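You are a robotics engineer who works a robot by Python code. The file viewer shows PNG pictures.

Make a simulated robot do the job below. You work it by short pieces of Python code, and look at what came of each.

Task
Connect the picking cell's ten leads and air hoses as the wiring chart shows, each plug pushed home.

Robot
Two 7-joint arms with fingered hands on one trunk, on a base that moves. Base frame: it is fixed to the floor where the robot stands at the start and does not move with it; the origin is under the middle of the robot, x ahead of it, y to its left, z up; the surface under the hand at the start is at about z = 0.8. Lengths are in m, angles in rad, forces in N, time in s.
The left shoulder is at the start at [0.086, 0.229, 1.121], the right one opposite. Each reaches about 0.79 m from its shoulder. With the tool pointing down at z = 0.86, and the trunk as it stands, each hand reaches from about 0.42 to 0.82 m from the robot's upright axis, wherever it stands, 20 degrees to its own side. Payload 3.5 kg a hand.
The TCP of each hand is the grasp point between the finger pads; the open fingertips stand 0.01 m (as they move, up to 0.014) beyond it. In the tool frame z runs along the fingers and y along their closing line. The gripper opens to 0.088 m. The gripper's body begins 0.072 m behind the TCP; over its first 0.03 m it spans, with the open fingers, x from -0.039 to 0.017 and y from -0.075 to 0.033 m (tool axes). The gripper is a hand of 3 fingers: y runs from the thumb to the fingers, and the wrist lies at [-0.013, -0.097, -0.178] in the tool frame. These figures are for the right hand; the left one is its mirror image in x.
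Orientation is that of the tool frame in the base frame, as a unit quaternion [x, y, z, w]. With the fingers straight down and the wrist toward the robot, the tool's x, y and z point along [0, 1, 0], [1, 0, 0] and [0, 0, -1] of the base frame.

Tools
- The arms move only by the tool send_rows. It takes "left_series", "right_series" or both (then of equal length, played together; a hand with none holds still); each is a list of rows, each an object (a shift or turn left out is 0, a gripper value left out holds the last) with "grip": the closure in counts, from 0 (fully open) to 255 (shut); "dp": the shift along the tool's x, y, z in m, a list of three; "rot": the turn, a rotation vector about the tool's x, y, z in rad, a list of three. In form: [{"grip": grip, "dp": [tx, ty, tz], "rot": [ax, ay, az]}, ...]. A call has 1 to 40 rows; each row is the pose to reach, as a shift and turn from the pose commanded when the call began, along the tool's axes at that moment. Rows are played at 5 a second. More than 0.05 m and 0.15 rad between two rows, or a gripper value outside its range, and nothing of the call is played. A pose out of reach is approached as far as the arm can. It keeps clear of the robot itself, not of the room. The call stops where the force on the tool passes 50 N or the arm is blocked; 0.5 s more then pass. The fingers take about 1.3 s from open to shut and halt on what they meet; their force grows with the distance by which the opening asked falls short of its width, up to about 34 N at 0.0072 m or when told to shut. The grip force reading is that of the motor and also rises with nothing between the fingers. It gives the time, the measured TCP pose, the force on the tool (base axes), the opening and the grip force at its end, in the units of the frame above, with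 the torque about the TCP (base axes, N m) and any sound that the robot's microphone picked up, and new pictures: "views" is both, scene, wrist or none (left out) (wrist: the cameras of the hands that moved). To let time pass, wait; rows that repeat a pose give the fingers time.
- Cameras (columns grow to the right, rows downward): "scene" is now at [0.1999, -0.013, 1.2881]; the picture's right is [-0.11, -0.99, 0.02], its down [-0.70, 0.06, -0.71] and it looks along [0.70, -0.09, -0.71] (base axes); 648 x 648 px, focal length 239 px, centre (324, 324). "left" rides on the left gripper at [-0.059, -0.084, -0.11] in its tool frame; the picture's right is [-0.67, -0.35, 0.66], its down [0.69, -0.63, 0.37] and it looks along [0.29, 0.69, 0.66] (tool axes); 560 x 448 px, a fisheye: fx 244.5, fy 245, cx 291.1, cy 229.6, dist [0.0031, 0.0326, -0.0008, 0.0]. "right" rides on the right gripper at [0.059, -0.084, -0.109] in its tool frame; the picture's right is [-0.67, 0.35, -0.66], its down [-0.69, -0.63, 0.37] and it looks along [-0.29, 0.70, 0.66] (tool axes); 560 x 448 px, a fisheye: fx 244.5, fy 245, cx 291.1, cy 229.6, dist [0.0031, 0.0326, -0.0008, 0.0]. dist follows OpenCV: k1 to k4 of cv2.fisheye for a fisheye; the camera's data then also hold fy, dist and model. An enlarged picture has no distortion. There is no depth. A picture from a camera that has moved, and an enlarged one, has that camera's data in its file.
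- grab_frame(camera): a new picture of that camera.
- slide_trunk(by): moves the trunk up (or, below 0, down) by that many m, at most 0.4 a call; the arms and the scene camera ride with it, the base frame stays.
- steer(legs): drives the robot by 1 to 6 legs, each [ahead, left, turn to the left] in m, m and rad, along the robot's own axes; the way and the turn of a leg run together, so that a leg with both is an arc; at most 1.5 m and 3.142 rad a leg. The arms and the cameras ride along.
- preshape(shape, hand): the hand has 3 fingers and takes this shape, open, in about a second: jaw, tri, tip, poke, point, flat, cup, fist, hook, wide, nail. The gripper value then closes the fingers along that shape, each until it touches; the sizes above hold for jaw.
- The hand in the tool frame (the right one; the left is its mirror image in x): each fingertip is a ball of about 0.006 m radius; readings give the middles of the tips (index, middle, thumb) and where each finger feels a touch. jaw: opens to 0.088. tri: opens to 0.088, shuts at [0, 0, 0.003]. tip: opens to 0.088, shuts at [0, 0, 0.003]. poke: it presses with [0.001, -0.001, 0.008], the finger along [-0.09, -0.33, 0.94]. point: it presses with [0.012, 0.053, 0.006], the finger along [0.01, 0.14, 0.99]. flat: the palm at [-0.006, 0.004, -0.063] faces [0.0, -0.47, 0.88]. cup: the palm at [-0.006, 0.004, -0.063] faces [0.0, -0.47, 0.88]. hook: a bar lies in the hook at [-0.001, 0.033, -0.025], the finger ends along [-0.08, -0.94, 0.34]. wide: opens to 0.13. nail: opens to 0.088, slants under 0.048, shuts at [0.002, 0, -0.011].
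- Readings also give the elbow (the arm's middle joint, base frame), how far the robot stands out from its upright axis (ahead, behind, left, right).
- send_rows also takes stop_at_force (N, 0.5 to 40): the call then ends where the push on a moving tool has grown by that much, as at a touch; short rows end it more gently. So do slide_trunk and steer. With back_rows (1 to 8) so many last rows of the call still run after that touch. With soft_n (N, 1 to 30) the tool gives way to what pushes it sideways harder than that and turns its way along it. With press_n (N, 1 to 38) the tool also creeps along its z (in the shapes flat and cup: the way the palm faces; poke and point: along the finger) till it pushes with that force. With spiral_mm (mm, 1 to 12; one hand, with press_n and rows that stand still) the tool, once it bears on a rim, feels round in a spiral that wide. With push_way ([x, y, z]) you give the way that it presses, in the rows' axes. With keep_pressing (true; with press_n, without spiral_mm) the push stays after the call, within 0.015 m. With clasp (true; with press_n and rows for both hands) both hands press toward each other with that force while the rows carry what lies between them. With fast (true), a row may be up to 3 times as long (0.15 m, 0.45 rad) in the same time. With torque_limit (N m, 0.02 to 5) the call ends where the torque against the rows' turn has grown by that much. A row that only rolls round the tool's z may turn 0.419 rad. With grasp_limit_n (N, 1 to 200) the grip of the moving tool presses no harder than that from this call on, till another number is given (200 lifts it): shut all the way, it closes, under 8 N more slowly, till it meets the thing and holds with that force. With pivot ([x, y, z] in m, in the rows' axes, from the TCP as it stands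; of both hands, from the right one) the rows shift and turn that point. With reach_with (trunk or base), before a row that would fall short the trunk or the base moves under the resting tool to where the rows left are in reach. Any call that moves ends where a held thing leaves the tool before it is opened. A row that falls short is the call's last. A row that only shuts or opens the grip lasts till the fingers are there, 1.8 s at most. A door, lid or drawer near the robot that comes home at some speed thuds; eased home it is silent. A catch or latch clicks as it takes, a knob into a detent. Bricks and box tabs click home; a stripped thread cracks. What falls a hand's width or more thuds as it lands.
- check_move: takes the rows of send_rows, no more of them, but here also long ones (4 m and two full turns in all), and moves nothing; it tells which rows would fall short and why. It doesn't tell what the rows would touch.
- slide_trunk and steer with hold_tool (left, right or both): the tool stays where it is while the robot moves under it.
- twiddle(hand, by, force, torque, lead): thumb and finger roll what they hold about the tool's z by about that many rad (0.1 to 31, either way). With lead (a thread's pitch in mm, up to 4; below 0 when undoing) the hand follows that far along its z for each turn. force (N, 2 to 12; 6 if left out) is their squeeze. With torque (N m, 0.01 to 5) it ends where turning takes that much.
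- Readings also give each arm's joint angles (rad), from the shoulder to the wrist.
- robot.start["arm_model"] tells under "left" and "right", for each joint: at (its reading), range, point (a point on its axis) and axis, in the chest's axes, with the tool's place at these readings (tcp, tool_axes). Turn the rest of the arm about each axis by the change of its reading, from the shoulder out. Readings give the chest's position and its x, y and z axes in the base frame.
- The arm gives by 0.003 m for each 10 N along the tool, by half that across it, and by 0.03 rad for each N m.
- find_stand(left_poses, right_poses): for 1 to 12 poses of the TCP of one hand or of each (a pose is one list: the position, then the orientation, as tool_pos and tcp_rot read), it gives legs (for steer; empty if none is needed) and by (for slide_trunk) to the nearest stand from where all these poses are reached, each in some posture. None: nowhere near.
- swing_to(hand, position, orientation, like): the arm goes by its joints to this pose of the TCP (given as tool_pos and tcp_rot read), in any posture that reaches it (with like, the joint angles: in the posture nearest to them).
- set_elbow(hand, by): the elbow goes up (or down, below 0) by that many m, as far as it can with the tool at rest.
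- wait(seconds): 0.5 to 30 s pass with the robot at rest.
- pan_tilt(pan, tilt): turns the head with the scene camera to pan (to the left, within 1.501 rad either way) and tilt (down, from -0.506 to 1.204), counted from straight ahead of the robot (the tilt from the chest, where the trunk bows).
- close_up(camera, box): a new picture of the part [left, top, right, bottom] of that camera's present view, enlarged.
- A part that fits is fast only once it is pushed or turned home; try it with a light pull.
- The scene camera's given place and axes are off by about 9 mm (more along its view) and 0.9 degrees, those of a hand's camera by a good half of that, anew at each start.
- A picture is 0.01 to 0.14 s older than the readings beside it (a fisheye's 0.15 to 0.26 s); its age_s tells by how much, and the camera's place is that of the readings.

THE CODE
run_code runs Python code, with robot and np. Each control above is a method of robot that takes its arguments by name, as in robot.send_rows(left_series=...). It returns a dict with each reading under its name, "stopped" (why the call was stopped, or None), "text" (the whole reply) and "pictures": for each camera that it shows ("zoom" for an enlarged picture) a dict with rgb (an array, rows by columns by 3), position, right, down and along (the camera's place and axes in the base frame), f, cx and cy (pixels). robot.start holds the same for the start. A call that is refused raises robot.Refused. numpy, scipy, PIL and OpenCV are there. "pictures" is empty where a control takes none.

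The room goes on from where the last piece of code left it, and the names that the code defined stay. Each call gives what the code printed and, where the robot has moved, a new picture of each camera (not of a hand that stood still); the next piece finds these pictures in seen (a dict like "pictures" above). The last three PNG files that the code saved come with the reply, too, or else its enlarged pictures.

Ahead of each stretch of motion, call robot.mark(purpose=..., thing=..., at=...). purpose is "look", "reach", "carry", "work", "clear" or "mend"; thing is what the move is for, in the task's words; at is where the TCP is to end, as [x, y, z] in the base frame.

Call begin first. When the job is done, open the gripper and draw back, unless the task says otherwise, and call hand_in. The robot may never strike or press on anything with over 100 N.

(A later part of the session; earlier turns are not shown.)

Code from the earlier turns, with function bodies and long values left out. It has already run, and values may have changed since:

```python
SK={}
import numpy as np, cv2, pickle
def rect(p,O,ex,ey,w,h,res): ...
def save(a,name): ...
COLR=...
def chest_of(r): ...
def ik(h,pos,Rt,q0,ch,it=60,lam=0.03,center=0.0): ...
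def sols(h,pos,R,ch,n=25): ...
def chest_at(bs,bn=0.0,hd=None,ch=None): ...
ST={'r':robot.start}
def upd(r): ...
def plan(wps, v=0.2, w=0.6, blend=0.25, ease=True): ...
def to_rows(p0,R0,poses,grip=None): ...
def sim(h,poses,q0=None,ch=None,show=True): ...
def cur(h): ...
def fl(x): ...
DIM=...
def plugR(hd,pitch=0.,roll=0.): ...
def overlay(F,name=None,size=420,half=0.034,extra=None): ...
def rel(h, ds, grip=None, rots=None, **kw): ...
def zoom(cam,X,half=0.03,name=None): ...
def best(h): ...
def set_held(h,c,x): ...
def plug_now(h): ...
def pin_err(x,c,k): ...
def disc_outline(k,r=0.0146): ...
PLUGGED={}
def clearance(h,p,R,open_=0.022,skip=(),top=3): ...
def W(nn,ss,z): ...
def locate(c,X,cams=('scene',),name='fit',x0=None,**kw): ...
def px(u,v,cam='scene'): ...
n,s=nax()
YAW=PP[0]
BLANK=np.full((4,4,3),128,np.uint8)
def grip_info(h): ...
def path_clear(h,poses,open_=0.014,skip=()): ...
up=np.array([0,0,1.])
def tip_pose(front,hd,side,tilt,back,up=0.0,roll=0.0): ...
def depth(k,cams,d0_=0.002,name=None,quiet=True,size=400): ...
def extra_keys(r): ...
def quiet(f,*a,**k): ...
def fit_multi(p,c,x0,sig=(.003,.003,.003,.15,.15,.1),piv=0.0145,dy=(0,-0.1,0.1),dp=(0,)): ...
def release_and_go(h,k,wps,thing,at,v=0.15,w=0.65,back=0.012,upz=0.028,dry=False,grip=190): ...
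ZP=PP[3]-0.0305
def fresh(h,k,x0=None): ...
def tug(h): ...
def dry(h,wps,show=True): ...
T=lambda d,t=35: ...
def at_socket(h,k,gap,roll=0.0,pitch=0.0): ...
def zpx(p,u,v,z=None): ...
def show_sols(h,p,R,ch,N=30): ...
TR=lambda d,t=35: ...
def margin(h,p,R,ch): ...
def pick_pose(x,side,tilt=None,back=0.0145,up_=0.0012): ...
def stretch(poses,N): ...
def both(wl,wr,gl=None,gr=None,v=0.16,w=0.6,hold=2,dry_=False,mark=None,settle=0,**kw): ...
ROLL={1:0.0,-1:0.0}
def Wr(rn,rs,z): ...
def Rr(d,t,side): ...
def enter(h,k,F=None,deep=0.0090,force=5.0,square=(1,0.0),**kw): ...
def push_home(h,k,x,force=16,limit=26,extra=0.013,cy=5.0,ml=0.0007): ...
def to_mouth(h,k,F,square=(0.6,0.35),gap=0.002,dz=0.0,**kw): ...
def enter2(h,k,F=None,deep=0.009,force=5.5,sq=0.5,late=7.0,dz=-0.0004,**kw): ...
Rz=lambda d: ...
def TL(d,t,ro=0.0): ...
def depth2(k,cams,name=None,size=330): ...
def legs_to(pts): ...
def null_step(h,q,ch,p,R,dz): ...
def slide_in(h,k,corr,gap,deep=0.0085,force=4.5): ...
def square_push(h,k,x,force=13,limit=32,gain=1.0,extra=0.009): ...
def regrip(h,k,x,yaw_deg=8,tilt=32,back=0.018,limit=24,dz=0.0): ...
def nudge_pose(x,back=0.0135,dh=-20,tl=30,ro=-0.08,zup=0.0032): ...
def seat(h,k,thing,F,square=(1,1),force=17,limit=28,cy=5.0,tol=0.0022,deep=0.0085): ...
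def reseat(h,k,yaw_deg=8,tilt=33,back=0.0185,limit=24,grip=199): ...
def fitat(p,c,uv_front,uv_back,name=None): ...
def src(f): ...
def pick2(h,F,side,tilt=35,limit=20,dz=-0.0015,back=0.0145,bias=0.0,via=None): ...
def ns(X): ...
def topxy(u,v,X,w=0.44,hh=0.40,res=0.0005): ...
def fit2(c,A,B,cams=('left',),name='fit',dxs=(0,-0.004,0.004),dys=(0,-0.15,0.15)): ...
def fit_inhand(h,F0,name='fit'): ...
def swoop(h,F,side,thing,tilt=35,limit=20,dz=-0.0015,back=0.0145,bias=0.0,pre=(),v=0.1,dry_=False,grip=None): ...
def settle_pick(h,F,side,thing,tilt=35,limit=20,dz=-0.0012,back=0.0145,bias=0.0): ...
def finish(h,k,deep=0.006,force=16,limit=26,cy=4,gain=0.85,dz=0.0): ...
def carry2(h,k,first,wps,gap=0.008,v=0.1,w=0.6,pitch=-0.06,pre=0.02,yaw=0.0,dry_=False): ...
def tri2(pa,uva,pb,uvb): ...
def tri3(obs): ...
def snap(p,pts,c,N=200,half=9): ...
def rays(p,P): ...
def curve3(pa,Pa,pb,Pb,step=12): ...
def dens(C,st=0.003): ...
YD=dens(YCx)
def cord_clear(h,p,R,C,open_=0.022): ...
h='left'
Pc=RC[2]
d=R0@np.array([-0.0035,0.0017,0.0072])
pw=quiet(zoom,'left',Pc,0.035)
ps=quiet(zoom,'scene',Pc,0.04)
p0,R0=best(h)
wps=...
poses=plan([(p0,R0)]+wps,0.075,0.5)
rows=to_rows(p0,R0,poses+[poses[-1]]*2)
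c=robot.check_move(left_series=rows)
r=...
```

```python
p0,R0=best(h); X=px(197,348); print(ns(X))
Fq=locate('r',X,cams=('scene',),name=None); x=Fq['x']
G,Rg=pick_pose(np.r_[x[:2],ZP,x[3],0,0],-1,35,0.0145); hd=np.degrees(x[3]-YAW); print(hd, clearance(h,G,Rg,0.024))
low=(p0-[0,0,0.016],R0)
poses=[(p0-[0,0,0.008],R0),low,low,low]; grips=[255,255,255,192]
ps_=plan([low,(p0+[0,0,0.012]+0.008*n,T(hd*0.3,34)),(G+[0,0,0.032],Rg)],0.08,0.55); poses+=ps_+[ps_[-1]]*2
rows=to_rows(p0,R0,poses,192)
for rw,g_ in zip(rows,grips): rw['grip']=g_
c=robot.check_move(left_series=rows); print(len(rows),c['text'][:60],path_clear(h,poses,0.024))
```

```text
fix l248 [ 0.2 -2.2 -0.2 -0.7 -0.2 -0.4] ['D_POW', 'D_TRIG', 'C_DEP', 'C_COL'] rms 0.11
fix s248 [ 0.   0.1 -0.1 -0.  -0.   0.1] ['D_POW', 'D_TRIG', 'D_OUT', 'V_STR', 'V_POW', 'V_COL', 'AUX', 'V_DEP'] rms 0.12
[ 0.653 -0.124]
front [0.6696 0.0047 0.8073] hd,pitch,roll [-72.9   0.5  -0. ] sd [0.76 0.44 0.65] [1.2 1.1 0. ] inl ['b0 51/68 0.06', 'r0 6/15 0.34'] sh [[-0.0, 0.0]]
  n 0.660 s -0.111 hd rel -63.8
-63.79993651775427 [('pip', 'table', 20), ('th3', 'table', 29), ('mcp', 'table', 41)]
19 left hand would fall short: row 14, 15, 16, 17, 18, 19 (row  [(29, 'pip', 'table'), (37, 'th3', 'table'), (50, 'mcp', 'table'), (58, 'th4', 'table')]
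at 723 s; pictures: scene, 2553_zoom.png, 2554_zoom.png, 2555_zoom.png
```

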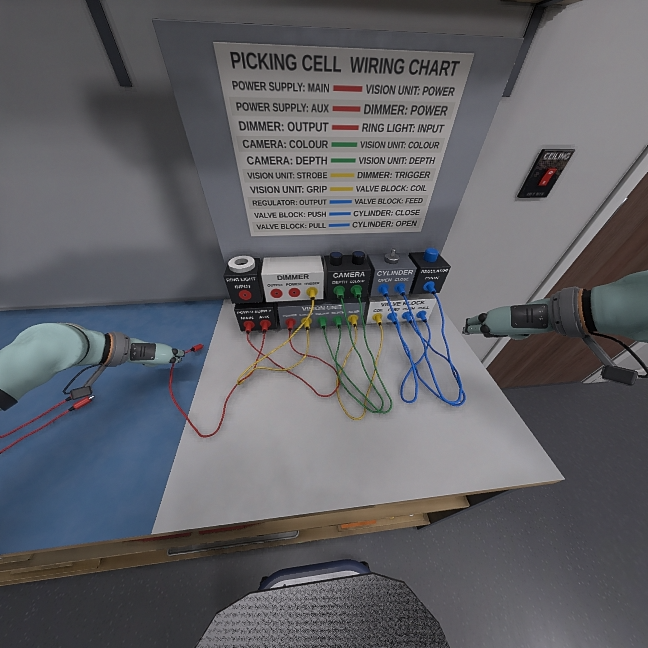

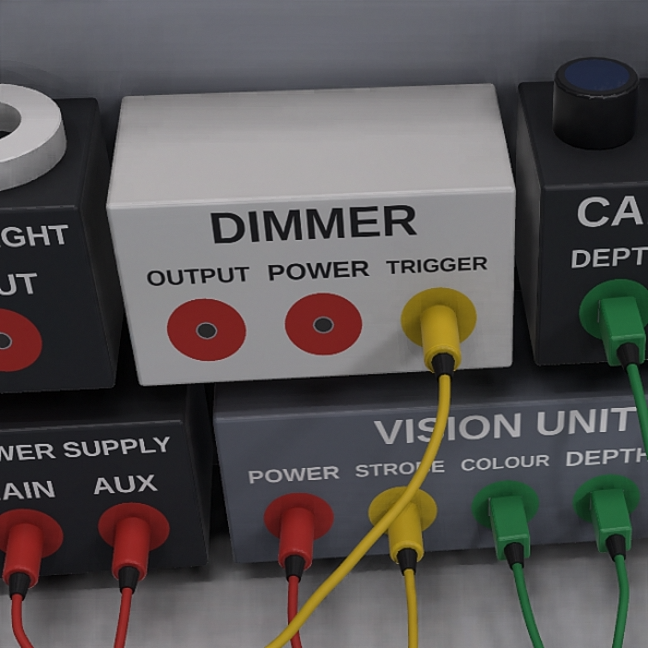

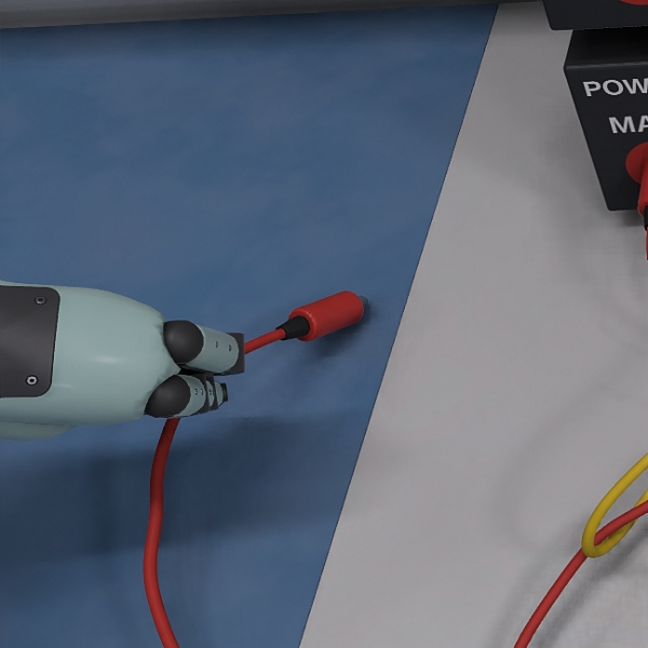

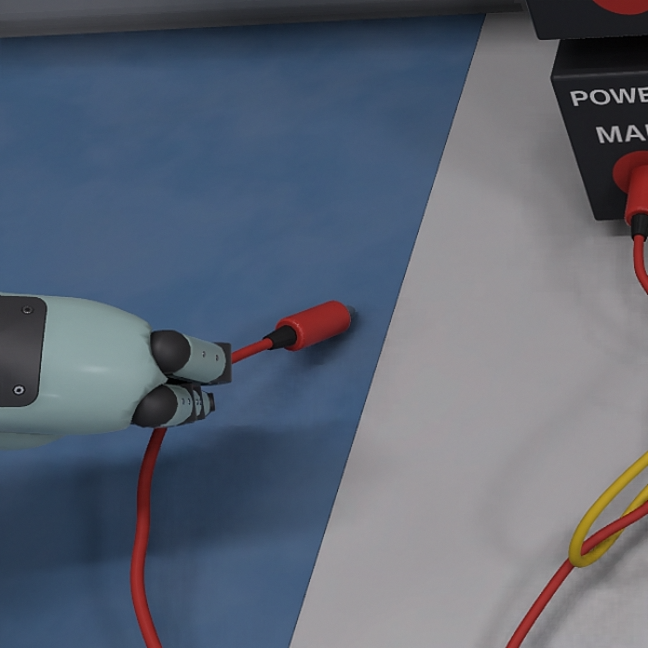

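```python
p0,R0=best(h)
low=(W(0.535,-0.14,0.819),T(4,33))
ps1=plan([(p0,R0),(W(0.57,-0.142,0.826),T(2,33)),low],0.06,0.5)
hov=(W(0.572,-0.135,0.845),T(-8,35))
ps2=plan([low,(low[0]+[0,0,0.016]+0.006*n,T(2,33)),hov],0.07,0.5)
poses=ps1+[low,low]+ps2+[hov]*2
rows=to_rows(p0,R0,poses)
for i,rw in enumerate(rows): rw['grip']=255 if i<=len(ps1) else 190
c=robot.check_move(left_series=rows); print(len(rows),c['text'][:60],path_clear(h,poses,0.024))
if 'every row is in reach' in c['text']:
    robot.mark(purpose='mend',thing='lay the slipped red plug on the mat for a new grip',at=fl(hov[0]))
    r=upd(robot.send_rows(left_series=rows)); print(r['stopped'],extra_keys(r),r['left_fingertips'])
    X=W(0.56,-0.12,ZP); z=quiet(zoom,'scene',X,0.12); a=rect(z,X-[0,0,0.003],s,-n,0.24,0.24,0.0005); save(a,'top')
```

```text
18 every row is in reach
left fingertips at the last pose, as n [(29, 'pip', 'table'), (37, 'th3', 'table'), (50, 'mcp', 'table'), (58, 'th4', 'table')]
None {'stops so far': 1} [[0.0002, 0.0168, 0.0036], [0.0065, -0.0038, -0.0402], [0.0004, -0.0189, 0.003]]
at 730 s; pictures: scene, left, top.png
```

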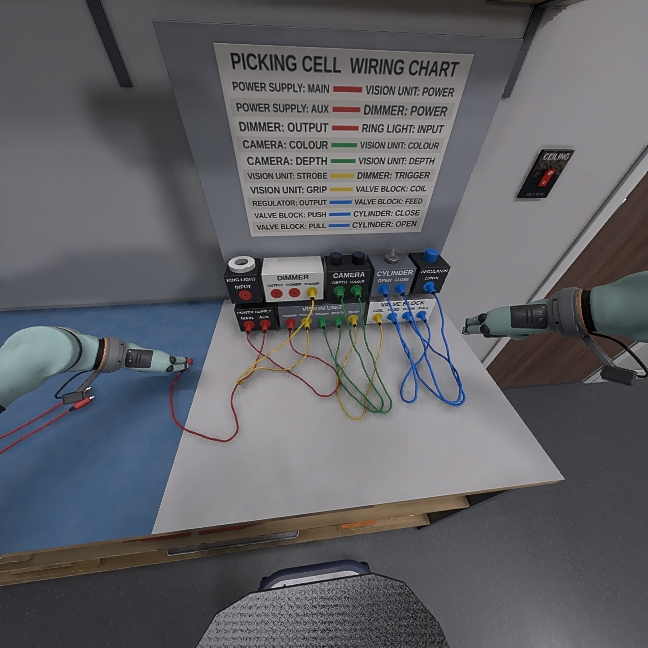

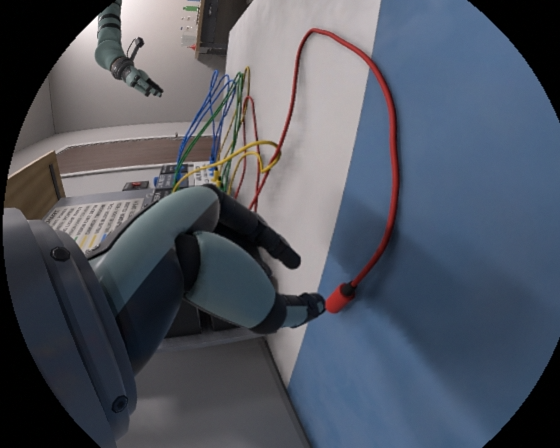

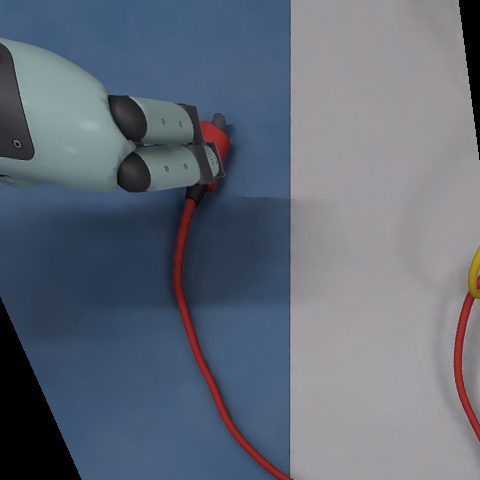

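```python
Fq,=fit2('r',topxy(216,128,X,0.24,0.24),topxy(199,180,X,0.24,0.24),cams=('left',),name='fit0')
ROLL[-1]=0.075
G,Rg=pick_pose(Fq['x'],-1,35,0.0145); print(((G-best(h)[0])*1000).round(1),clearance(h,G,Rg,0.024,top=4))
```

```text
left r n 0.6113 s -0.1312 z 0.8063 hd -18.9 pitch 0.0 ['b0 74/78 0.03', 'r0 39/39 0.05']
[ 23.9  -2.  -34.3] [('pip', 'table', 22), ('th3', 'table', 25), ('cam', 'table', 40), ('mcp', 'table', 41)]
at 730 s; pictures: fit0.png
```

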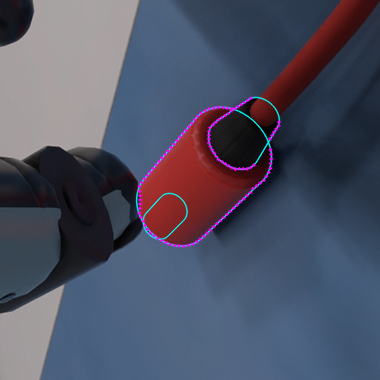

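```python
Fq['x'][2]=0.8067
Fh=settle_pick('left',Fq,-1,'red lead plug for DIMMER: POWER',limit=20,back=0.014,dz=-0.0014)
```

```text
13 None {'stops so far': 1} tcp err [ 0.4  0.7 -1.2]
moved [-2.2 -1.1 -1.3] [-3.8  0.1  0. ] ['b0 45/46 0.03', 'r0 35/41 0.05']
gf 10.8 w 0.0084 F [0.6, -1.7, 3.0]
   idx tip [-12.5 -10.7   0.9] touch [-11.2  -8.3  -1. ]
   mid tip [-35.8   4.9  47.4] touch None
   th tip [-12.   11.3   2.5] touch [-9.9  6.6  2.4]
at 734 s; pictures: scene, left, fit.png
```

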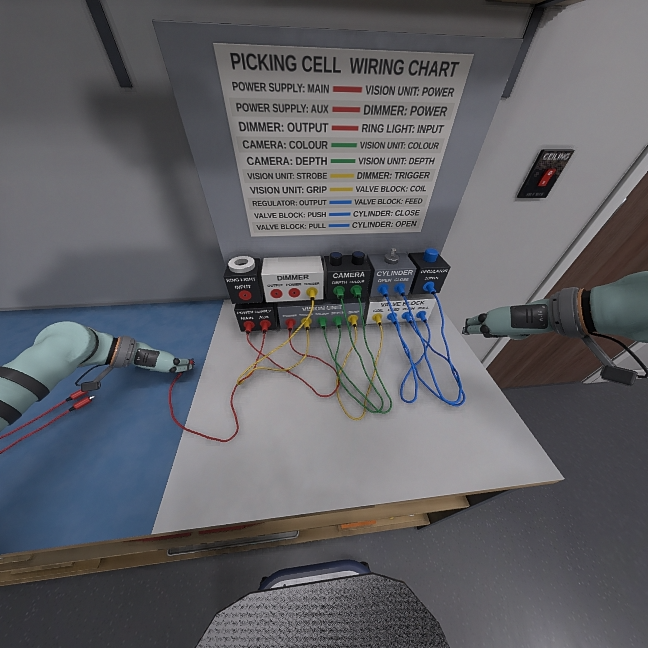

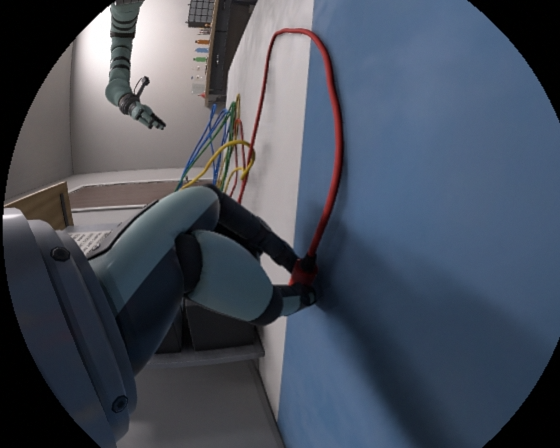

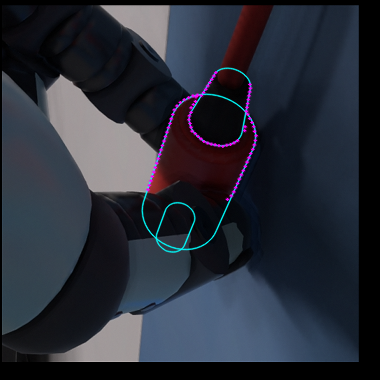

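```python
r=ST['r']; print(r['left_fingertips'],r['left_touch'],r['left_ft_force'],r.get('left_mean force'),r['left_ft_torque'])
p0,R0=best(h); pn,Rn=cur(h); print((p0-pn)*1000)
for t in np.array(r['left_fingertips'])[[0,2]]: print('tip z best %.4f nominal %.4f'%((p0+R0@t)[2],(pn+Rn@t)[2]))
print('plug z',Fh['x'][2], 'roll of y', np.degrees(np.arcsin(R0[2,1])))
pw=quiet(zoom,'left',p0,0.02); save(pw['rgb'],'zw')
ps=quiet(zoom,'scene',p0,0.03); save(ps['rgb'],'zs')
```

```text
[[-0.0018, 0.0113, 0.0033], [0.0069, -0.0026, -0.0485], [0.0015, -0.0105, 0.0018]] [[-0.0016, 0.0088, 0.0055], None, [0.0027, -0.0057, 0.0032]] [0.6, -1.7, 3.0] [0.15, 0.62, 2.53] [0.0, 0.03, 0.04]
[-0.9205  1.6068 -1.282 ]
tip z best 0.8062 nominal 0.8075
tip z best 0.8079 nominal 0.8092
plug z 0.8054211686276259 roll of y 3.8291593592267748
at 734 s; pictures: zw.png, zs.png
```

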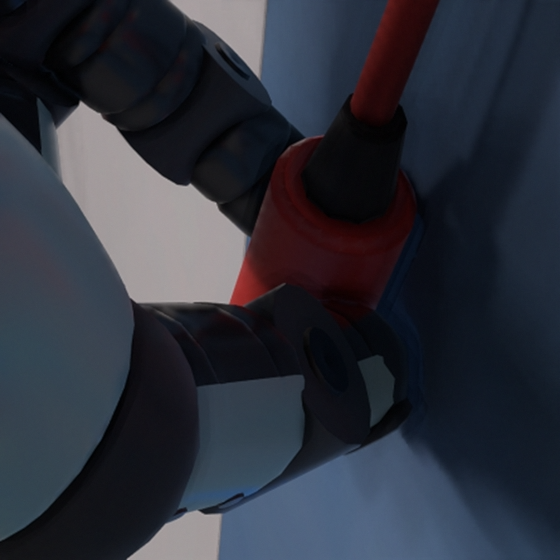

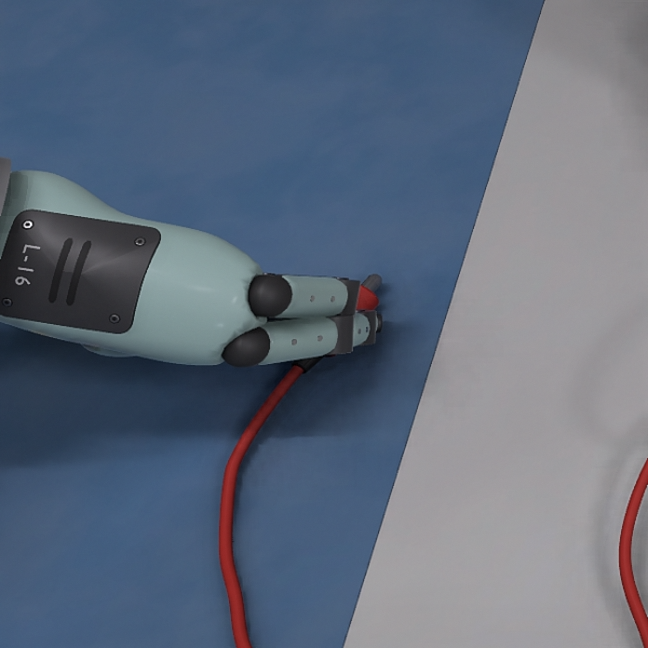

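```python
k='D_POW'
robot.mark(purpose='carry',thing='red lead plug to DIMMER: POWER',at=fl(at_socket(h,k,0.008)[0]))
r=rel(h,[up*0.0015,up*0.006,up*0.014+s*0.003,up*0.022+s*0.008,up*0.022+s*0.008,up*0.022+s*0.008])
Fh=fresh(h,k); grip_info(h); print(r['left_fingertips'])
overlay(Fh,'fit',size=380)
```

```text
tip gap 79.0 right -258.1 up -112.8 mm; yaw -20.8 pitch -1.0 roll 0.0 ['b0 45/48 0.06', 'r0 38/44 0.07']
gf 8.9 w 0.0091 F [-0.3, -0.4, -0.3]
   idx tip [-14.   -9.1   1.7] touch [-13.1  -5.7   2. ]
   mid tip [-37.4   6.5  48.9] touch None
   th tip [-13.   12.6   3.1] touch [-12.8   8.3   1.9]
[[-0.0018, 0.0113, 0.0033], [0.0078, -0.0017, -0.0492], [0.0012, -0.0102, 0.0019]]
at 736 s; pictures: scene, left, fit.png
```

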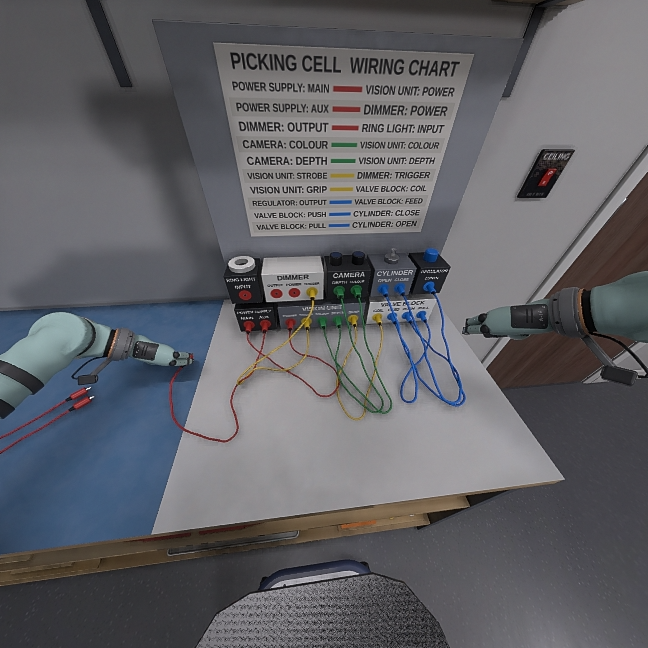

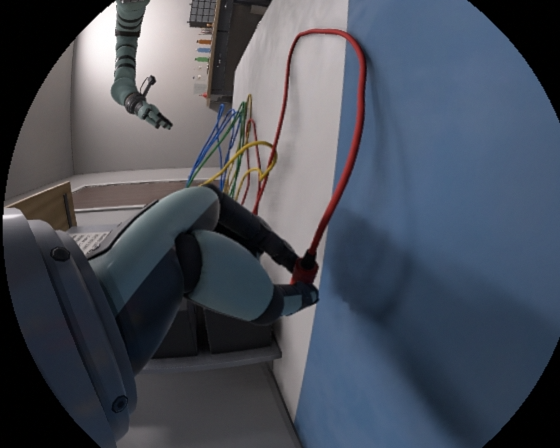

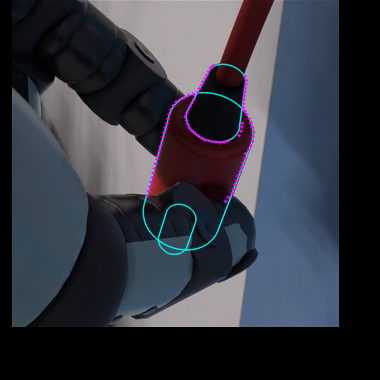

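```python
p0,R0=best(h)
wps=[(W(0.605,-0.03,0.90),TL(-14,37,0.0)),(W(0.622,0.09,0.944),TL(-5,38,0.0))]
def carry3(h,k,wps,gap=0.007,v=0.11,w=0.6,pitch=-0.05,pre=0.018,roll=0.0):
    p0,R0=best(h); pe,Re=at_socket(h,k,gap,roll,pitch)
    wp=[(p0,R0)]+list(wps)+[(pe-pre*n+[0,0,0.002],Re),(pe,Re)]
    poses=plan(wp,v,w); print('rows',len(poses),'clear',path_clear(h,poses[4:]),'home',clearance(h,*at_socket(h,k,-DIM[COLR[k]]['Lp'],roll),0.014,top=3),'roll %.1f'%np.degrees(np.arcsin(Re[2,1])))
    rows=to_rows(p0,R0,poses+[poses[-1]]*2); c=robot.check_move(**{h+'_series':rows})
    if 'every row is in reach' not in c['text']: print(c['text']); sim(h,poses); return None
    return upd(robot.send_rows(**{h+'_series':rows}))
rl=min((np.abs(at_socket(h,k,0.007,ro)[1][2,1]),ro) for ro in np.linspace(-0.12,0.12,13))[1]; print(rl)
r=carry3(h,k,wps,roll=rl)
print(r['stopped'],extra_keys(r),r['left_gripper_force'],r['left_fingertips'])
Fh=fit_multi(quiet(zoom,h,quiet(plug_now,h)[:3]-0.011*n,0.028),'r',quiet(plug_now,h),dy=(0,-0.15,0.15),dp=(0,0.15)); quiet(set_held,h,'r',Fh['x']); print(pin_err(Fh['x'],'r',k),Fh['inl']); grip_info(h)
overlay(Fh,'fit0',size=380,half=0.028,extra=[disc_outline(k)])
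good=Fh['score']>62 and abs(Fh['x'][4])<0.3 and abs((Fh['x'][3]-YAW))<0.3
if good:
    F,ok=seat(h,k,'red plug into DIMMER: POWER',Fh,square=(0.9,0.8),force=17,limit=28,cy=4,deep=0.006,tol=0.003); print(ok)
```

```text
0.06
rows 17 clear [(13, 'pip', 'plug_D_TRIG'), (14, 'dip', 'plug_D_TRIG'), (21, 'idx', 'plug_D_TRIG'), (23, 'idx', 'units')] home [('idx', 'units', 7), ('th', 'units', 7), ('pip', 'plug_D_TRIG', 9)] roll 0.3
None {'stops so far': 1} 9.0 [[-0.0013, 0.0099, 0.0024], [0.0078, -0.0017, -0.0492], [0.0, -0.0112, 0.0032]]
tip gap 8.6 right 1.9 up 6.3 mm; yaw -6.1 pitch 5.6 roll 3.3 ['b0 46/46 0.01', 'r0 37/39 0.05']
gf 9.0 w 0.009 F [0.0, 0.2, -0.3]
   idx tip [-12.1 -10.    1.5] touch [-11.8  -7.7   1. ]
   mid tip [-29.5   2.1  50.8] touch None
   th tip [-13.4  11.1   0.3] touch [-12.8   6.8   1.1]
   tip gap 1.7 right -0.4 up 2.2 mm; yaw 0.5 pitch 5.9 roll 3.3 ['b0 43/44 0.03', 'r0 40/42 0.06']
slide: stopped in row 8 (left hand): the force  8 F [-3.14, 2.46, -0.75] gf 20.4 [0.0013, -0.01, 0.0028] {'stops so far': 1}
   tip gap -2.7 right -0.3 up 0.3 mm; yaw 1.7 pitch 5.9 roll 3.2 ['b0 40/41 0.02', 'r0 42/43 0.05']
NOT IN
False
at 751 s; pictures: scene, left, fit0.png, fit.png
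```

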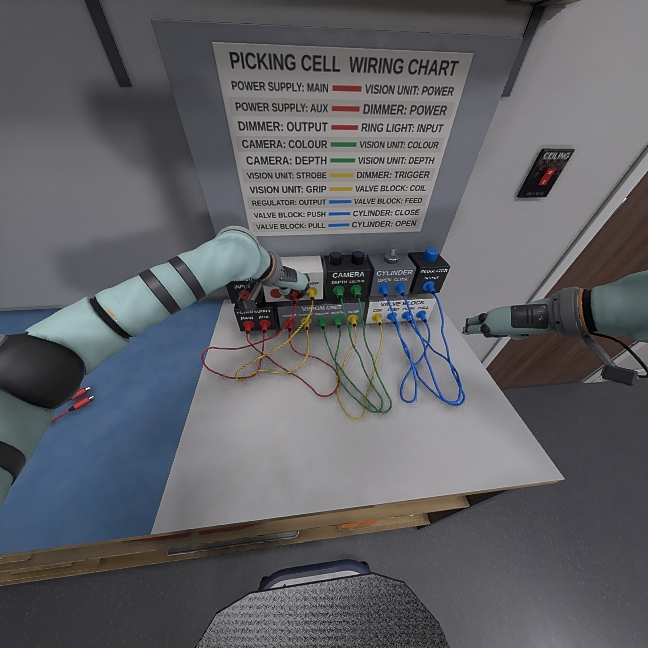

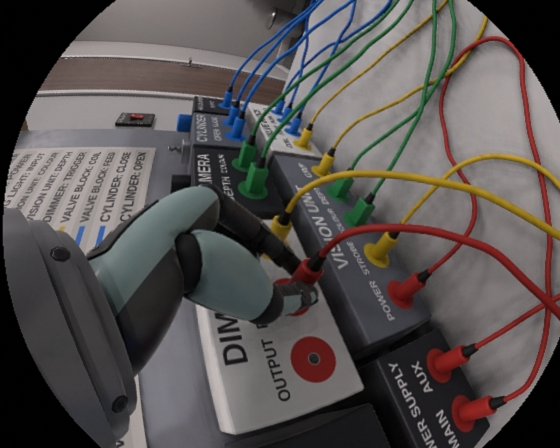

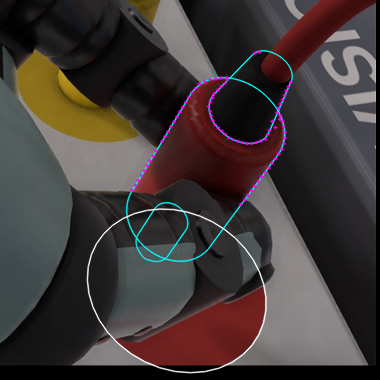

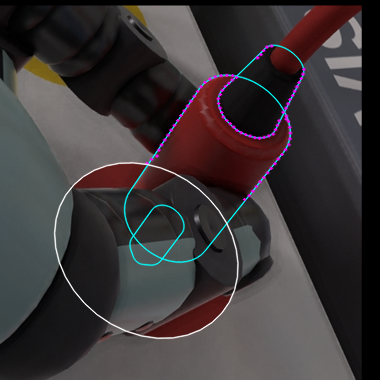

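```python
r=push_home(h,k,F['x'],force=17,limit=30,cy=4)
g,F=depth(k,[h],name='fit'); quiet(set_held,h,'r',F['x']); grip_info(h)
```

```text
stopped in row 10 (left hand): the force F [-6.6, 3.2, 1.2] gf 30.4 {'heard': 'snap', 'stops so far': 1}
D_POW shoulder gap 0.1 mm +-0.29 ['b0 39/40 0.04', 'r0 39/39 0.05']
gf 30.4 w 0.0068 F [-6.6, 3.2, 1.2]
   idx tip [-9.9 -9.1  1.5] touch [-8.9 -6.7  2.7]
   mid tip [-26.2   1.1  51.9] touch None
   th tip [-10.5  10.2   1.7] touch [-10.3   6.9   1. ]
at 754 s; pictures: scene, left, fit.png
```

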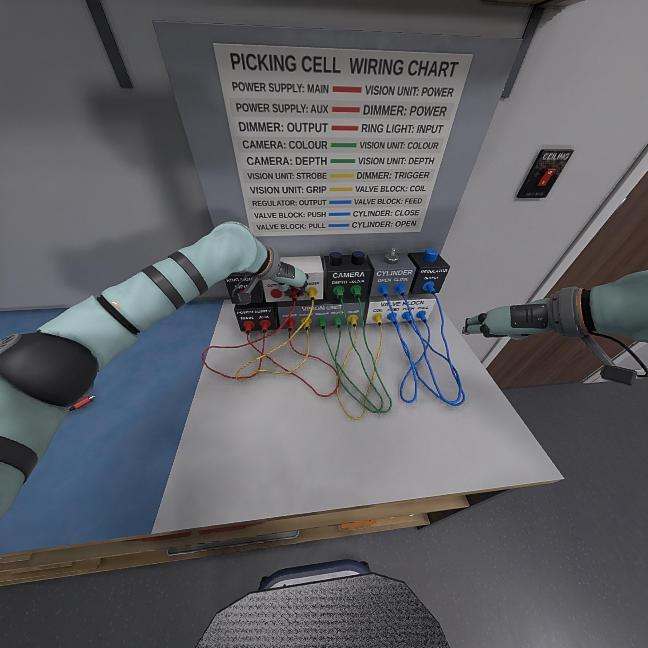

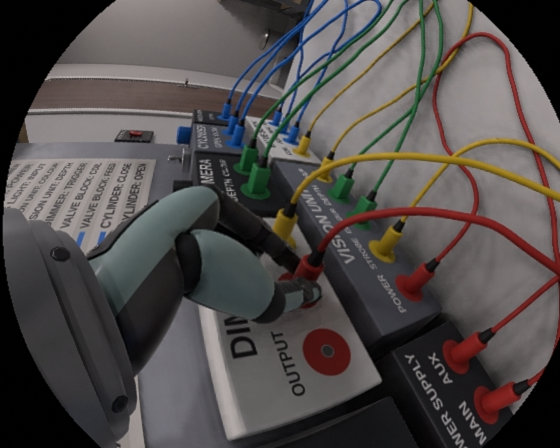

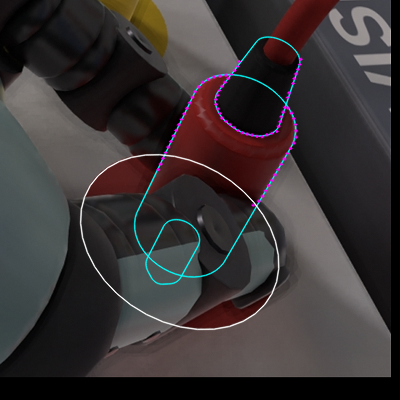

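```python
PLUGGED[k]='R2b'
robot.mark(purpose='work',thing='light pull on the plug in DIMMER: POWER',at=fl(best(h)[0]))
tug(h); g,F=depth(k,[h],name=None); print(g); save(BLANK,'b')
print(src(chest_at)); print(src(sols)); print(robot.start['arm_model']['left']['range'])
ROLL[-1]=0.0
xs={'a':np.r_[W(0.528,-0.318,ZP),YAW+np.radians(-50),0,0],'b':np.r_[W(0.553,-0.337,ZP),YAW+np.radians(-47),0,0]}
for bs in (0.0,0.03,0.06,0.09):
    ch=chest_at(bs); out=[]
    for nm,x in xs.items():
        G,Rg=pick_pose(x,-1,35); q,e1,e2=None,None,None
        res=ik('left',G,Rg,np.array([0.9,0.98,-0.47,0.95,2.54,-1.84,-1.83]),ch); out.append((nm,round(margin('left',G,Rg,ch),3),np.round(res[0],2).tolist(),np.round(res[1:],3).tolist() if len(res)>1 else None))
    for k_ in ('D_OUT','RING'):
        for hd,tl in((0,35),(-10,25)):
            G,Rg=tip_pose(SK[k_],YAW+np.radians(hd),-1,tl,0.012); res=ik('left',G,Rg,np.array(ST['r']['left_joint angles']),ch); out.append((k_,round(margin('left',G,Rg,ch),3),np.round(res[0],2).tolist(),np.round(res[1:],3).tolist()))
    print(bs); [print('   ',o) for o in out]
```

```text
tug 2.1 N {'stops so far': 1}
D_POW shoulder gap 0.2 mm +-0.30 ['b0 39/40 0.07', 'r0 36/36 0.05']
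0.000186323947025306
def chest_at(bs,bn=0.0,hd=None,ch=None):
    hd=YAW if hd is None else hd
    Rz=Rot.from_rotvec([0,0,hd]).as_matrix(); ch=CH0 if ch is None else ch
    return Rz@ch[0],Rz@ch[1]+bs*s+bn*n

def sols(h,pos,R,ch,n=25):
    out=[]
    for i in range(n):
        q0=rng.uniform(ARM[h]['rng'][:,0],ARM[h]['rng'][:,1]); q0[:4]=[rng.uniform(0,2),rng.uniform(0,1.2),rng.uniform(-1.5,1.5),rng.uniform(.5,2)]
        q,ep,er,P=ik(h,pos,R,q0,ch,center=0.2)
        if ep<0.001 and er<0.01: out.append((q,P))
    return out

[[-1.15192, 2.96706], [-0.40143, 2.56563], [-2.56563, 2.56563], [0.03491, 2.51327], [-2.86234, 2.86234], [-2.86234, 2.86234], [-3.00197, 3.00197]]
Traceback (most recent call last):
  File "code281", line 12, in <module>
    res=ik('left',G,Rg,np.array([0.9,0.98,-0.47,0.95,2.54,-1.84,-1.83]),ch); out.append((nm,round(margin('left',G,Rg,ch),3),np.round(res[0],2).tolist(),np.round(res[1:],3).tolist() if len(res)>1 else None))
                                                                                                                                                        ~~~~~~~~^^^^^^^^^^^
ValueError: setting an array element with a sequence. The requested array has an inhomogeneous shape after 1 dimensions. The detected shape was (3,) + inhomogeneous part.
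at 755 s; pictures: scene
```

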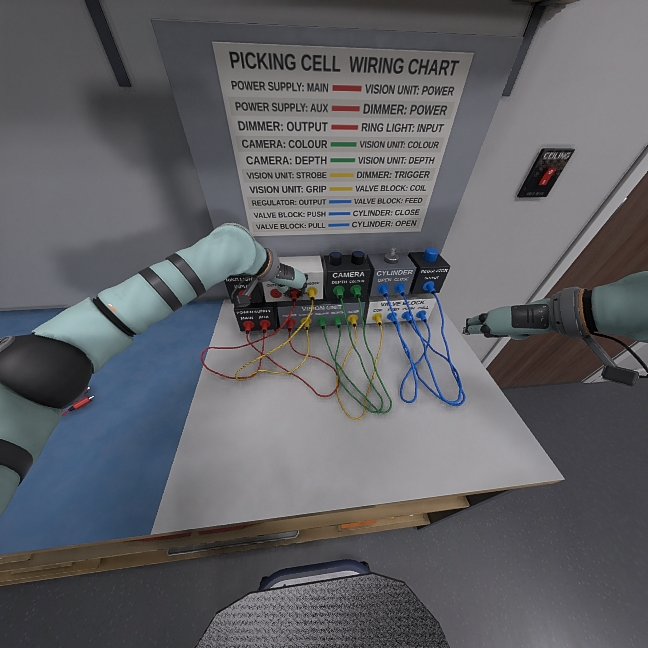

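```python
print(margin('left',*cur('left'),chest_of(ST['r'])), margin('left',*cur('left'),chest_at(0.15)), chest_of(ST['r'])[1], chest_at(0.15)[1])
for bs in (-0.03,0.0,0.03,0.06,0.09):
    ch=chest_at(bs); out=[]
    for nm,x in xs.items():
        G,Rg=pick_pose(x,-1,35)
        res=ik('left',G,Rg,np.array([0.9,0.98,-0.47,0.95,2.54,-1.84,-1.83]),ch); out.append((nm,round(margin('left',G,Rg,ch),3),np.round(res[0],2).tolist(),round(res[1],4),round(res[2],3)))
    for k_ in ('D_OUT','RING'):
        for hd,tl in((0,35),(-10,25)):
            G,Rg=tip_pose(SK[k_],YAW+np.radians(hd),-1,tl,0.012); res=ik('left',G,Rg,np.array(ST['r']['left_joint angles']),ch); out.append((k_,round(margin('left',G,Rg,ch),3),np.round(res[0],2).tolist(),round(res[1],4),round(res[2],3)))
    print(bs); [print('   ',o) for o in out]
```

```text
0.5516433150672853 0.554374751634492 [ 0.015  -0.1526  1.0938] [ 0.0107 -0.1553  1.0932]
-0.03
    ('a', np.float64(0.515), [0.79, 1.05, -0.47, 1.3, 2.63, -1.93, -1.81], np.float64(0.0), 0.0)
    ('b', np.float64(0.537), [0.86, 1.02, -0.48, 1.15, 2.64, -1.97, -1.83], np.float64(0.0001), 0.0)
    ('D_OUT', np.float64(0.587), [1.68, 0.22, -1.02, 0.8, 1.59, -0.95, -0.66], np.float64(0.0002), 0.0)
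    ('D_OUT', np.float64(0.624), [1.84, 0.02, -0.86, 0.19, 2.04, -1.22, -1.17], np.float64(0.0067), 0.014)
    ('RING', np.float64(0.557), [1.58, 0.46, -1.01, 1.09, 1.61, -0.99, -0.62], np.float64(0.0), 0.0)
    ('RING', np.float64(0.597), [1.66, 0.33, -0.91, 0.7, 2.02, -1.27, -0.98], np.float64(0.0002), 0.0)
0.0
    ('a', np.float64(0.527), [0.79, 1.07, -0.46, 1.22, 2.68, -2.01, -1.84], np.float64(0.0001), 0.0)
    ('b', np.float64(0.55), [0.87, 1.03, -0.48, 1.05, 2.69, -2.05, -1.86], np.float64(0.0), 0.0)
    ('D_OUT', np.float64(0.574), [1.64, 0.32, -1.02, 0.94, 1.59, -0.97, -0.63], np.float64(0.0), 0.0)
    ('D_OUT', np.float64(0.612), [1.76, 0.14, -0.87, 0.39, 2.02, -1.26, -1.08], np.float64(0.0002), 0.0)
    ('RING', np.float64(0.547), [1.54, 0.54, -0.99, 1.16, 1.63, -1.01, -0.64], np.float64(0.0), 0.0)
    ('RING', np.float64(0.588), [1.62, 0.42, -0.9, 0.8, 2.03, -1.29, -0.96], np.float64(0.0001), 0.0)
0.03
    ('a', np.float64(0.54), [0.81, 1.09, -0.46, 1.12, 2.74, -2.09, -1.87], np.float64(0.0), 0.0)
    ('b', np.float64(0.564), [0.9, 1.04, -0.49, 0.92, 2.74, -2.15, -1.9], np.float64(0.0001), 0.0)
    ('D_OUT', np.float64(0.562), [1.6, 0.41, -1.01, 1.04, 1.6, -0.98, -0.62], np.float64(0.0001), 0.0)
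    ('D_OUT', np.float64(0.602), [1.69, 0.27, -0.9, 0.62, 2.01, -1.27, -1.0], np.float64(0.0001), 0.0)
    ('RING', np.float64(0.539), [1.5, 0.61, -0.97, 1.22, 1.66, -1.02, -0.67], np.float64(0.0), 0.0)
    ('RING', np.float64(0.581), [1.58, 0.5, -0.9, 0.87, 2.06, -1.31, -0.96], np.float64(0.0001), 0.0)
0.06
    ('a', np.float64(0.555), [0.84, 1.1, -0.47, 1.0, 2.79, -2.19, -1.91], np.float64(0.0001), 0.0)
    ('b', np.float64(0.579), [0.96, 1.04, -0.5, 0.76, 2.79, -2.27, -1.93], np.float64(0.0001), 0.0)
    ('D_OUT', np.float64(0.552), [1.56, 0.5, -1.0, 1.12, 1.62, -1.0, -0.63], np.float64(0.0001), 0.0)
    ('D_OUT', np.float64(0.593), [1.64, 0.37, -0.91, 0.75, 2.02, -1.28, -0.97], np.float64(0.0001), 0.0)
    ('RING', np.float64(0.532), [1.47, 0.68, -0.94, 1.26, 1.7, -1.03, -0.71], np.float64(0.0001), 0.0)
    ('RING', np.float64(0.576), [1.55, 0.57, -0.88, 0.92, 2.09, -1.34, -0.97], np.float64(0.0), 0.0)
0.09
    ('a', np.float64(0.57), [0.88, 1.08, -0.45, 0.85, 2.83, -2.33, -1.91], np.float64(0.0001), 0.001)
    ('b', np.float64(0.595), [1.06, 1.01, -0.53, 0.51, 2.83, -2.42, -1.98], np.float64(0.0002), 0.0)
    ('D_OUT', np.float64(0.543), [1.52, 0.57, -0.98, 1.19, 1.65, -1.01, -0.65], np.float64(0.0), 0.0)
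    ('D_OUT', np.float64(0.585), [1.6, 0.46, -0.9, 0.84, 2.04, -1.3, -0.96], np.float64(0.0001), 0.0)
    ('RING', np.float64(0.527), [1.43, 0.74, -0.91, 1.29, 1.75, -1.04, -0.76], np.float64(0.0), 0.0)
    ('RING', np.float64(0.572), [1.52, 0.63, -0.87, 0.96, 2.12, -1.37, -1.0], np.float64(0.0001), 0.0)
at 755 s; pictures: none, as the robot has not moved
```

```python
wps=[(W(0.62,0.04,0.975),T(-8,34)),(W(0.535,-0.19,0.93),T(-28,35)),(W(0.515,-0.245,0.885),T(-38,35))]
r=release_and_go(h,k,wps,'plug of the last red lead',W(0.515,-0.335,0.885),v=0.17,upz=0.024,back=0.014)
print(r['stopped'],extra_keys(r))
legs=legs_to([(0.055,0.0,0.0)]); print(legs)
r=upd(robot.steer(legs=legs)); print(r['stopped'],extra_keys(r),r['robot x, y, heading'],ns(np.r_[r['robot x, y, heading'][:2],0]))
X=W(0.48,-0.38,ZP); z=quiet(zoom,'scene',X,0.22); a=rect(z,X-[0,0,0.003],s,-n,0.44,0.40,0.0005); save(a,'top')
```

```text
rows 16 clear [(49, 'th', 'units'), (52, 'idx', 'units'), (54, 'th2', 'units'), (58, 'dip', 'units')]
None {'stops so far': 1}
[[-0.0014550442887075682, 0.09169288792879794, -0.00392218092908167]]
None {'stops so far': 1} [-0.0085, -0.0554, -0.162] [0.    0.056]
at 762 s; pictures: scene, right, left, top.png
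```

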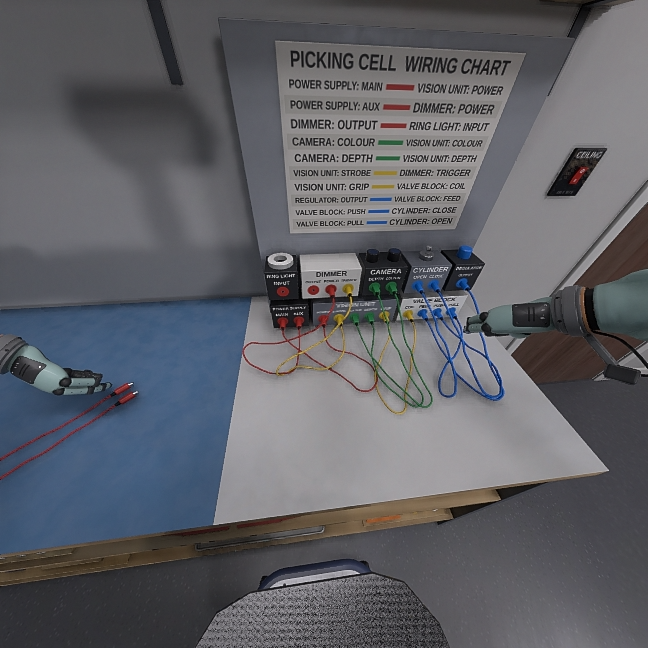

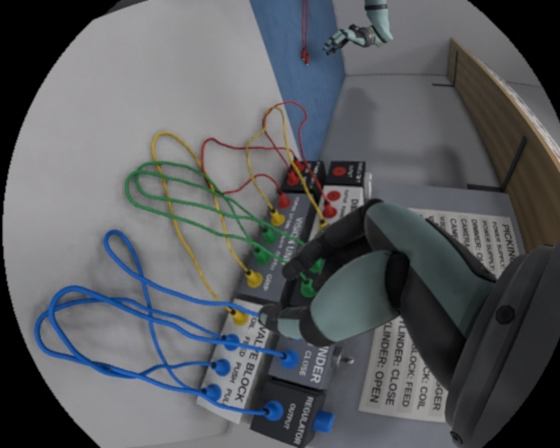

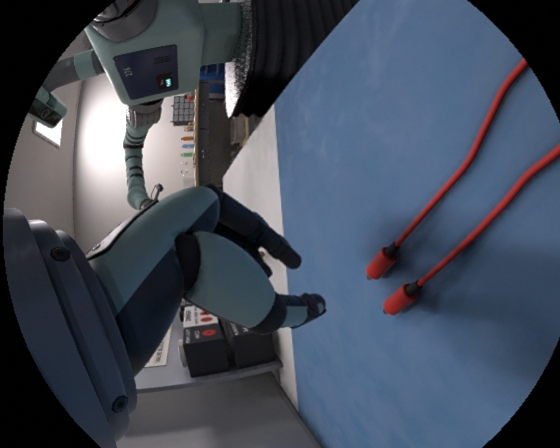

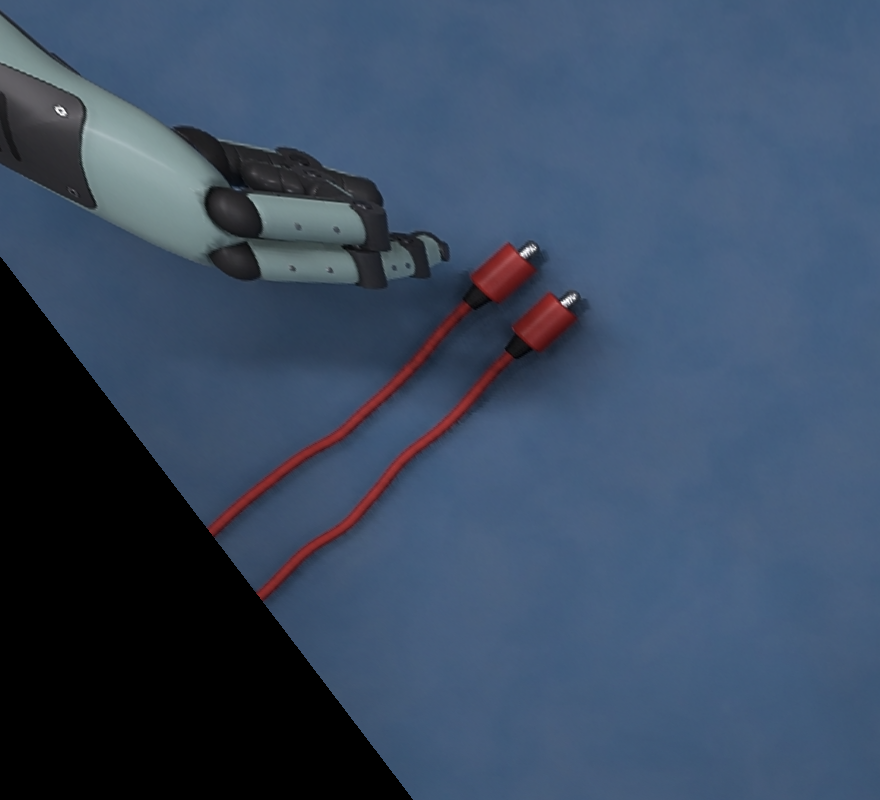

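```python
Fa,Fa_s=fit2('r',topxy(562,307,X),topxy(527,337,X),cams=('left','scene'),name='fit0')
Fb,Fb_s=fit2('r',topxy(521,258,X),topxy(486,288,X),cams=('left','scene'),name='fit')
xa,xb=Fa['x'],Fb['x']; Ra=plugR(xa[3]); print('b front in a frame',(Ra.T@(xb[:3]-xa[:3])*1000).round(1))
G,Rg=pick_pose(xa,-1,35,0.014); p0,R0=best(h); poses=plan([(p0,R0),(G+[0,0,0.025],Rg),(G,Rg)],0.08,0.5); sim(h,poses); print(dry(h,poses))
```

```text
left r n 0.5239 s -0.3201 z 0.8053 hd -47.3 pitch 0.4 ['b0 75/75 0.03', 'r0 43/43 0.05']
scene r n 0.5272 s -0.3175 z 0.8052 hd -47.7 pitch 0.3 ['b0 78/84 0.06', 'r0 32/32 0.05']
left r n 0.5481 s -0.3408 z 0.8055 hd -48.4 pitch 0.4 ['b0 66/67 0.02', 'r0 35/36 0.06']
scene r n 0.5516 s -0.3381 z 0.8051 hd -48.2 pitch -0.0 ['b0 77/83 0.07', 'r0 33/33 0.05']
b front in a frame [ 1.2 31.8  0.2]
0 [ 0.74  1.29 -0.4   1.28  2.83 -1.94 -1.76] elb [0.29 0.41 1.02] 0.0 0.0
4 [ 0.74  1.11 -0.33  1.14  2.74 -2.16 -1.79] elb [0.3  0.39 0.98] 0.0 0.0
6 [ 0.73  1.07 -0.29  1.11  2.71 -2.18 -1.8 ] elb [0.3  0.38 0.97] 0.0 0.0
every row is in reach
True
at 762 s; pictures: scene, fit0.png, fit.png
```

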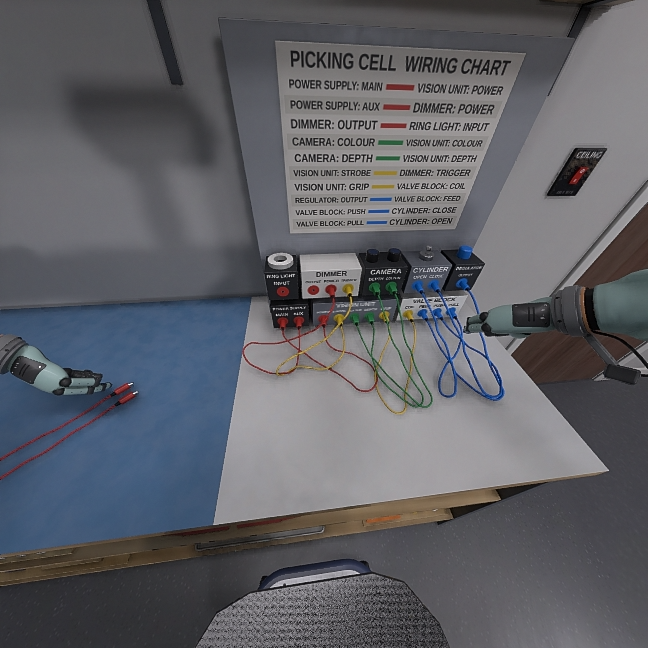

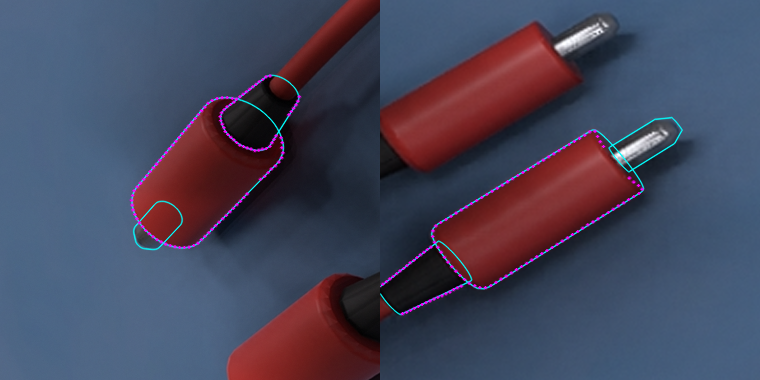

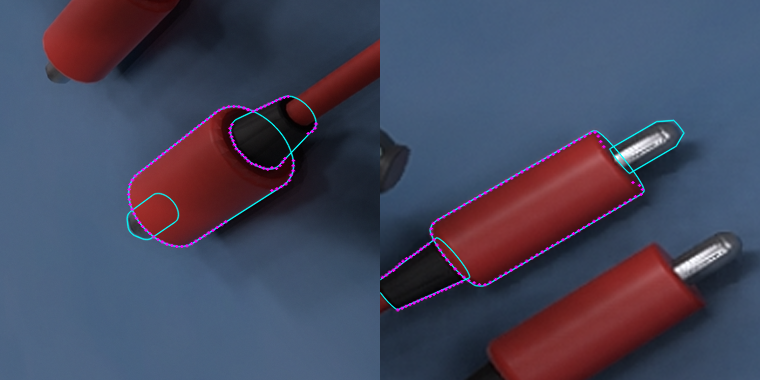

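```python
G,Rg=pick_pose(np.r_[xa[:2],0.8065,xa[3:]],-1,35,0.014); p0,R0=best(h)
poses=plan([(p0,R0),(G+[0,0,0.024],Rg)],0.09,0.5)
robot.mark(purpose='reach',thing='red lead plug for DIMMER: OUTPUT',at=fl(G))
r=upd(robot.send_rows(left_series=to_rows(p0,R0,poses+[poses[-1]]*2,198))); print(r['stopped'],r['left_fingertips'])
a_=plugR(xa[3])[:,0]; Fa2,=fit2('r',xa[:3],xa[:3]-0.026*a_,cams=('left',),dxs=(0,-0.003,0.003),dys=(0,),name='fit0')
print(((best(h)[0]-cur(h)[0])*1000).round(1))
```

```text
None [[0.0002, 0.0158, 0.0033], [0.0073, -0.0028, -0.0384], [0.0006, -0.0159, 0.0028]]
left r n 0.5241 s -0.3182 z 0.8064 hd -47.3 pitch 0.3 ['b0 72/73 0.02', 'r0 42/43 0.06']
[-1.5  1.2  0. ]
at 764 s; pictures: scene, left, fit0.png
```

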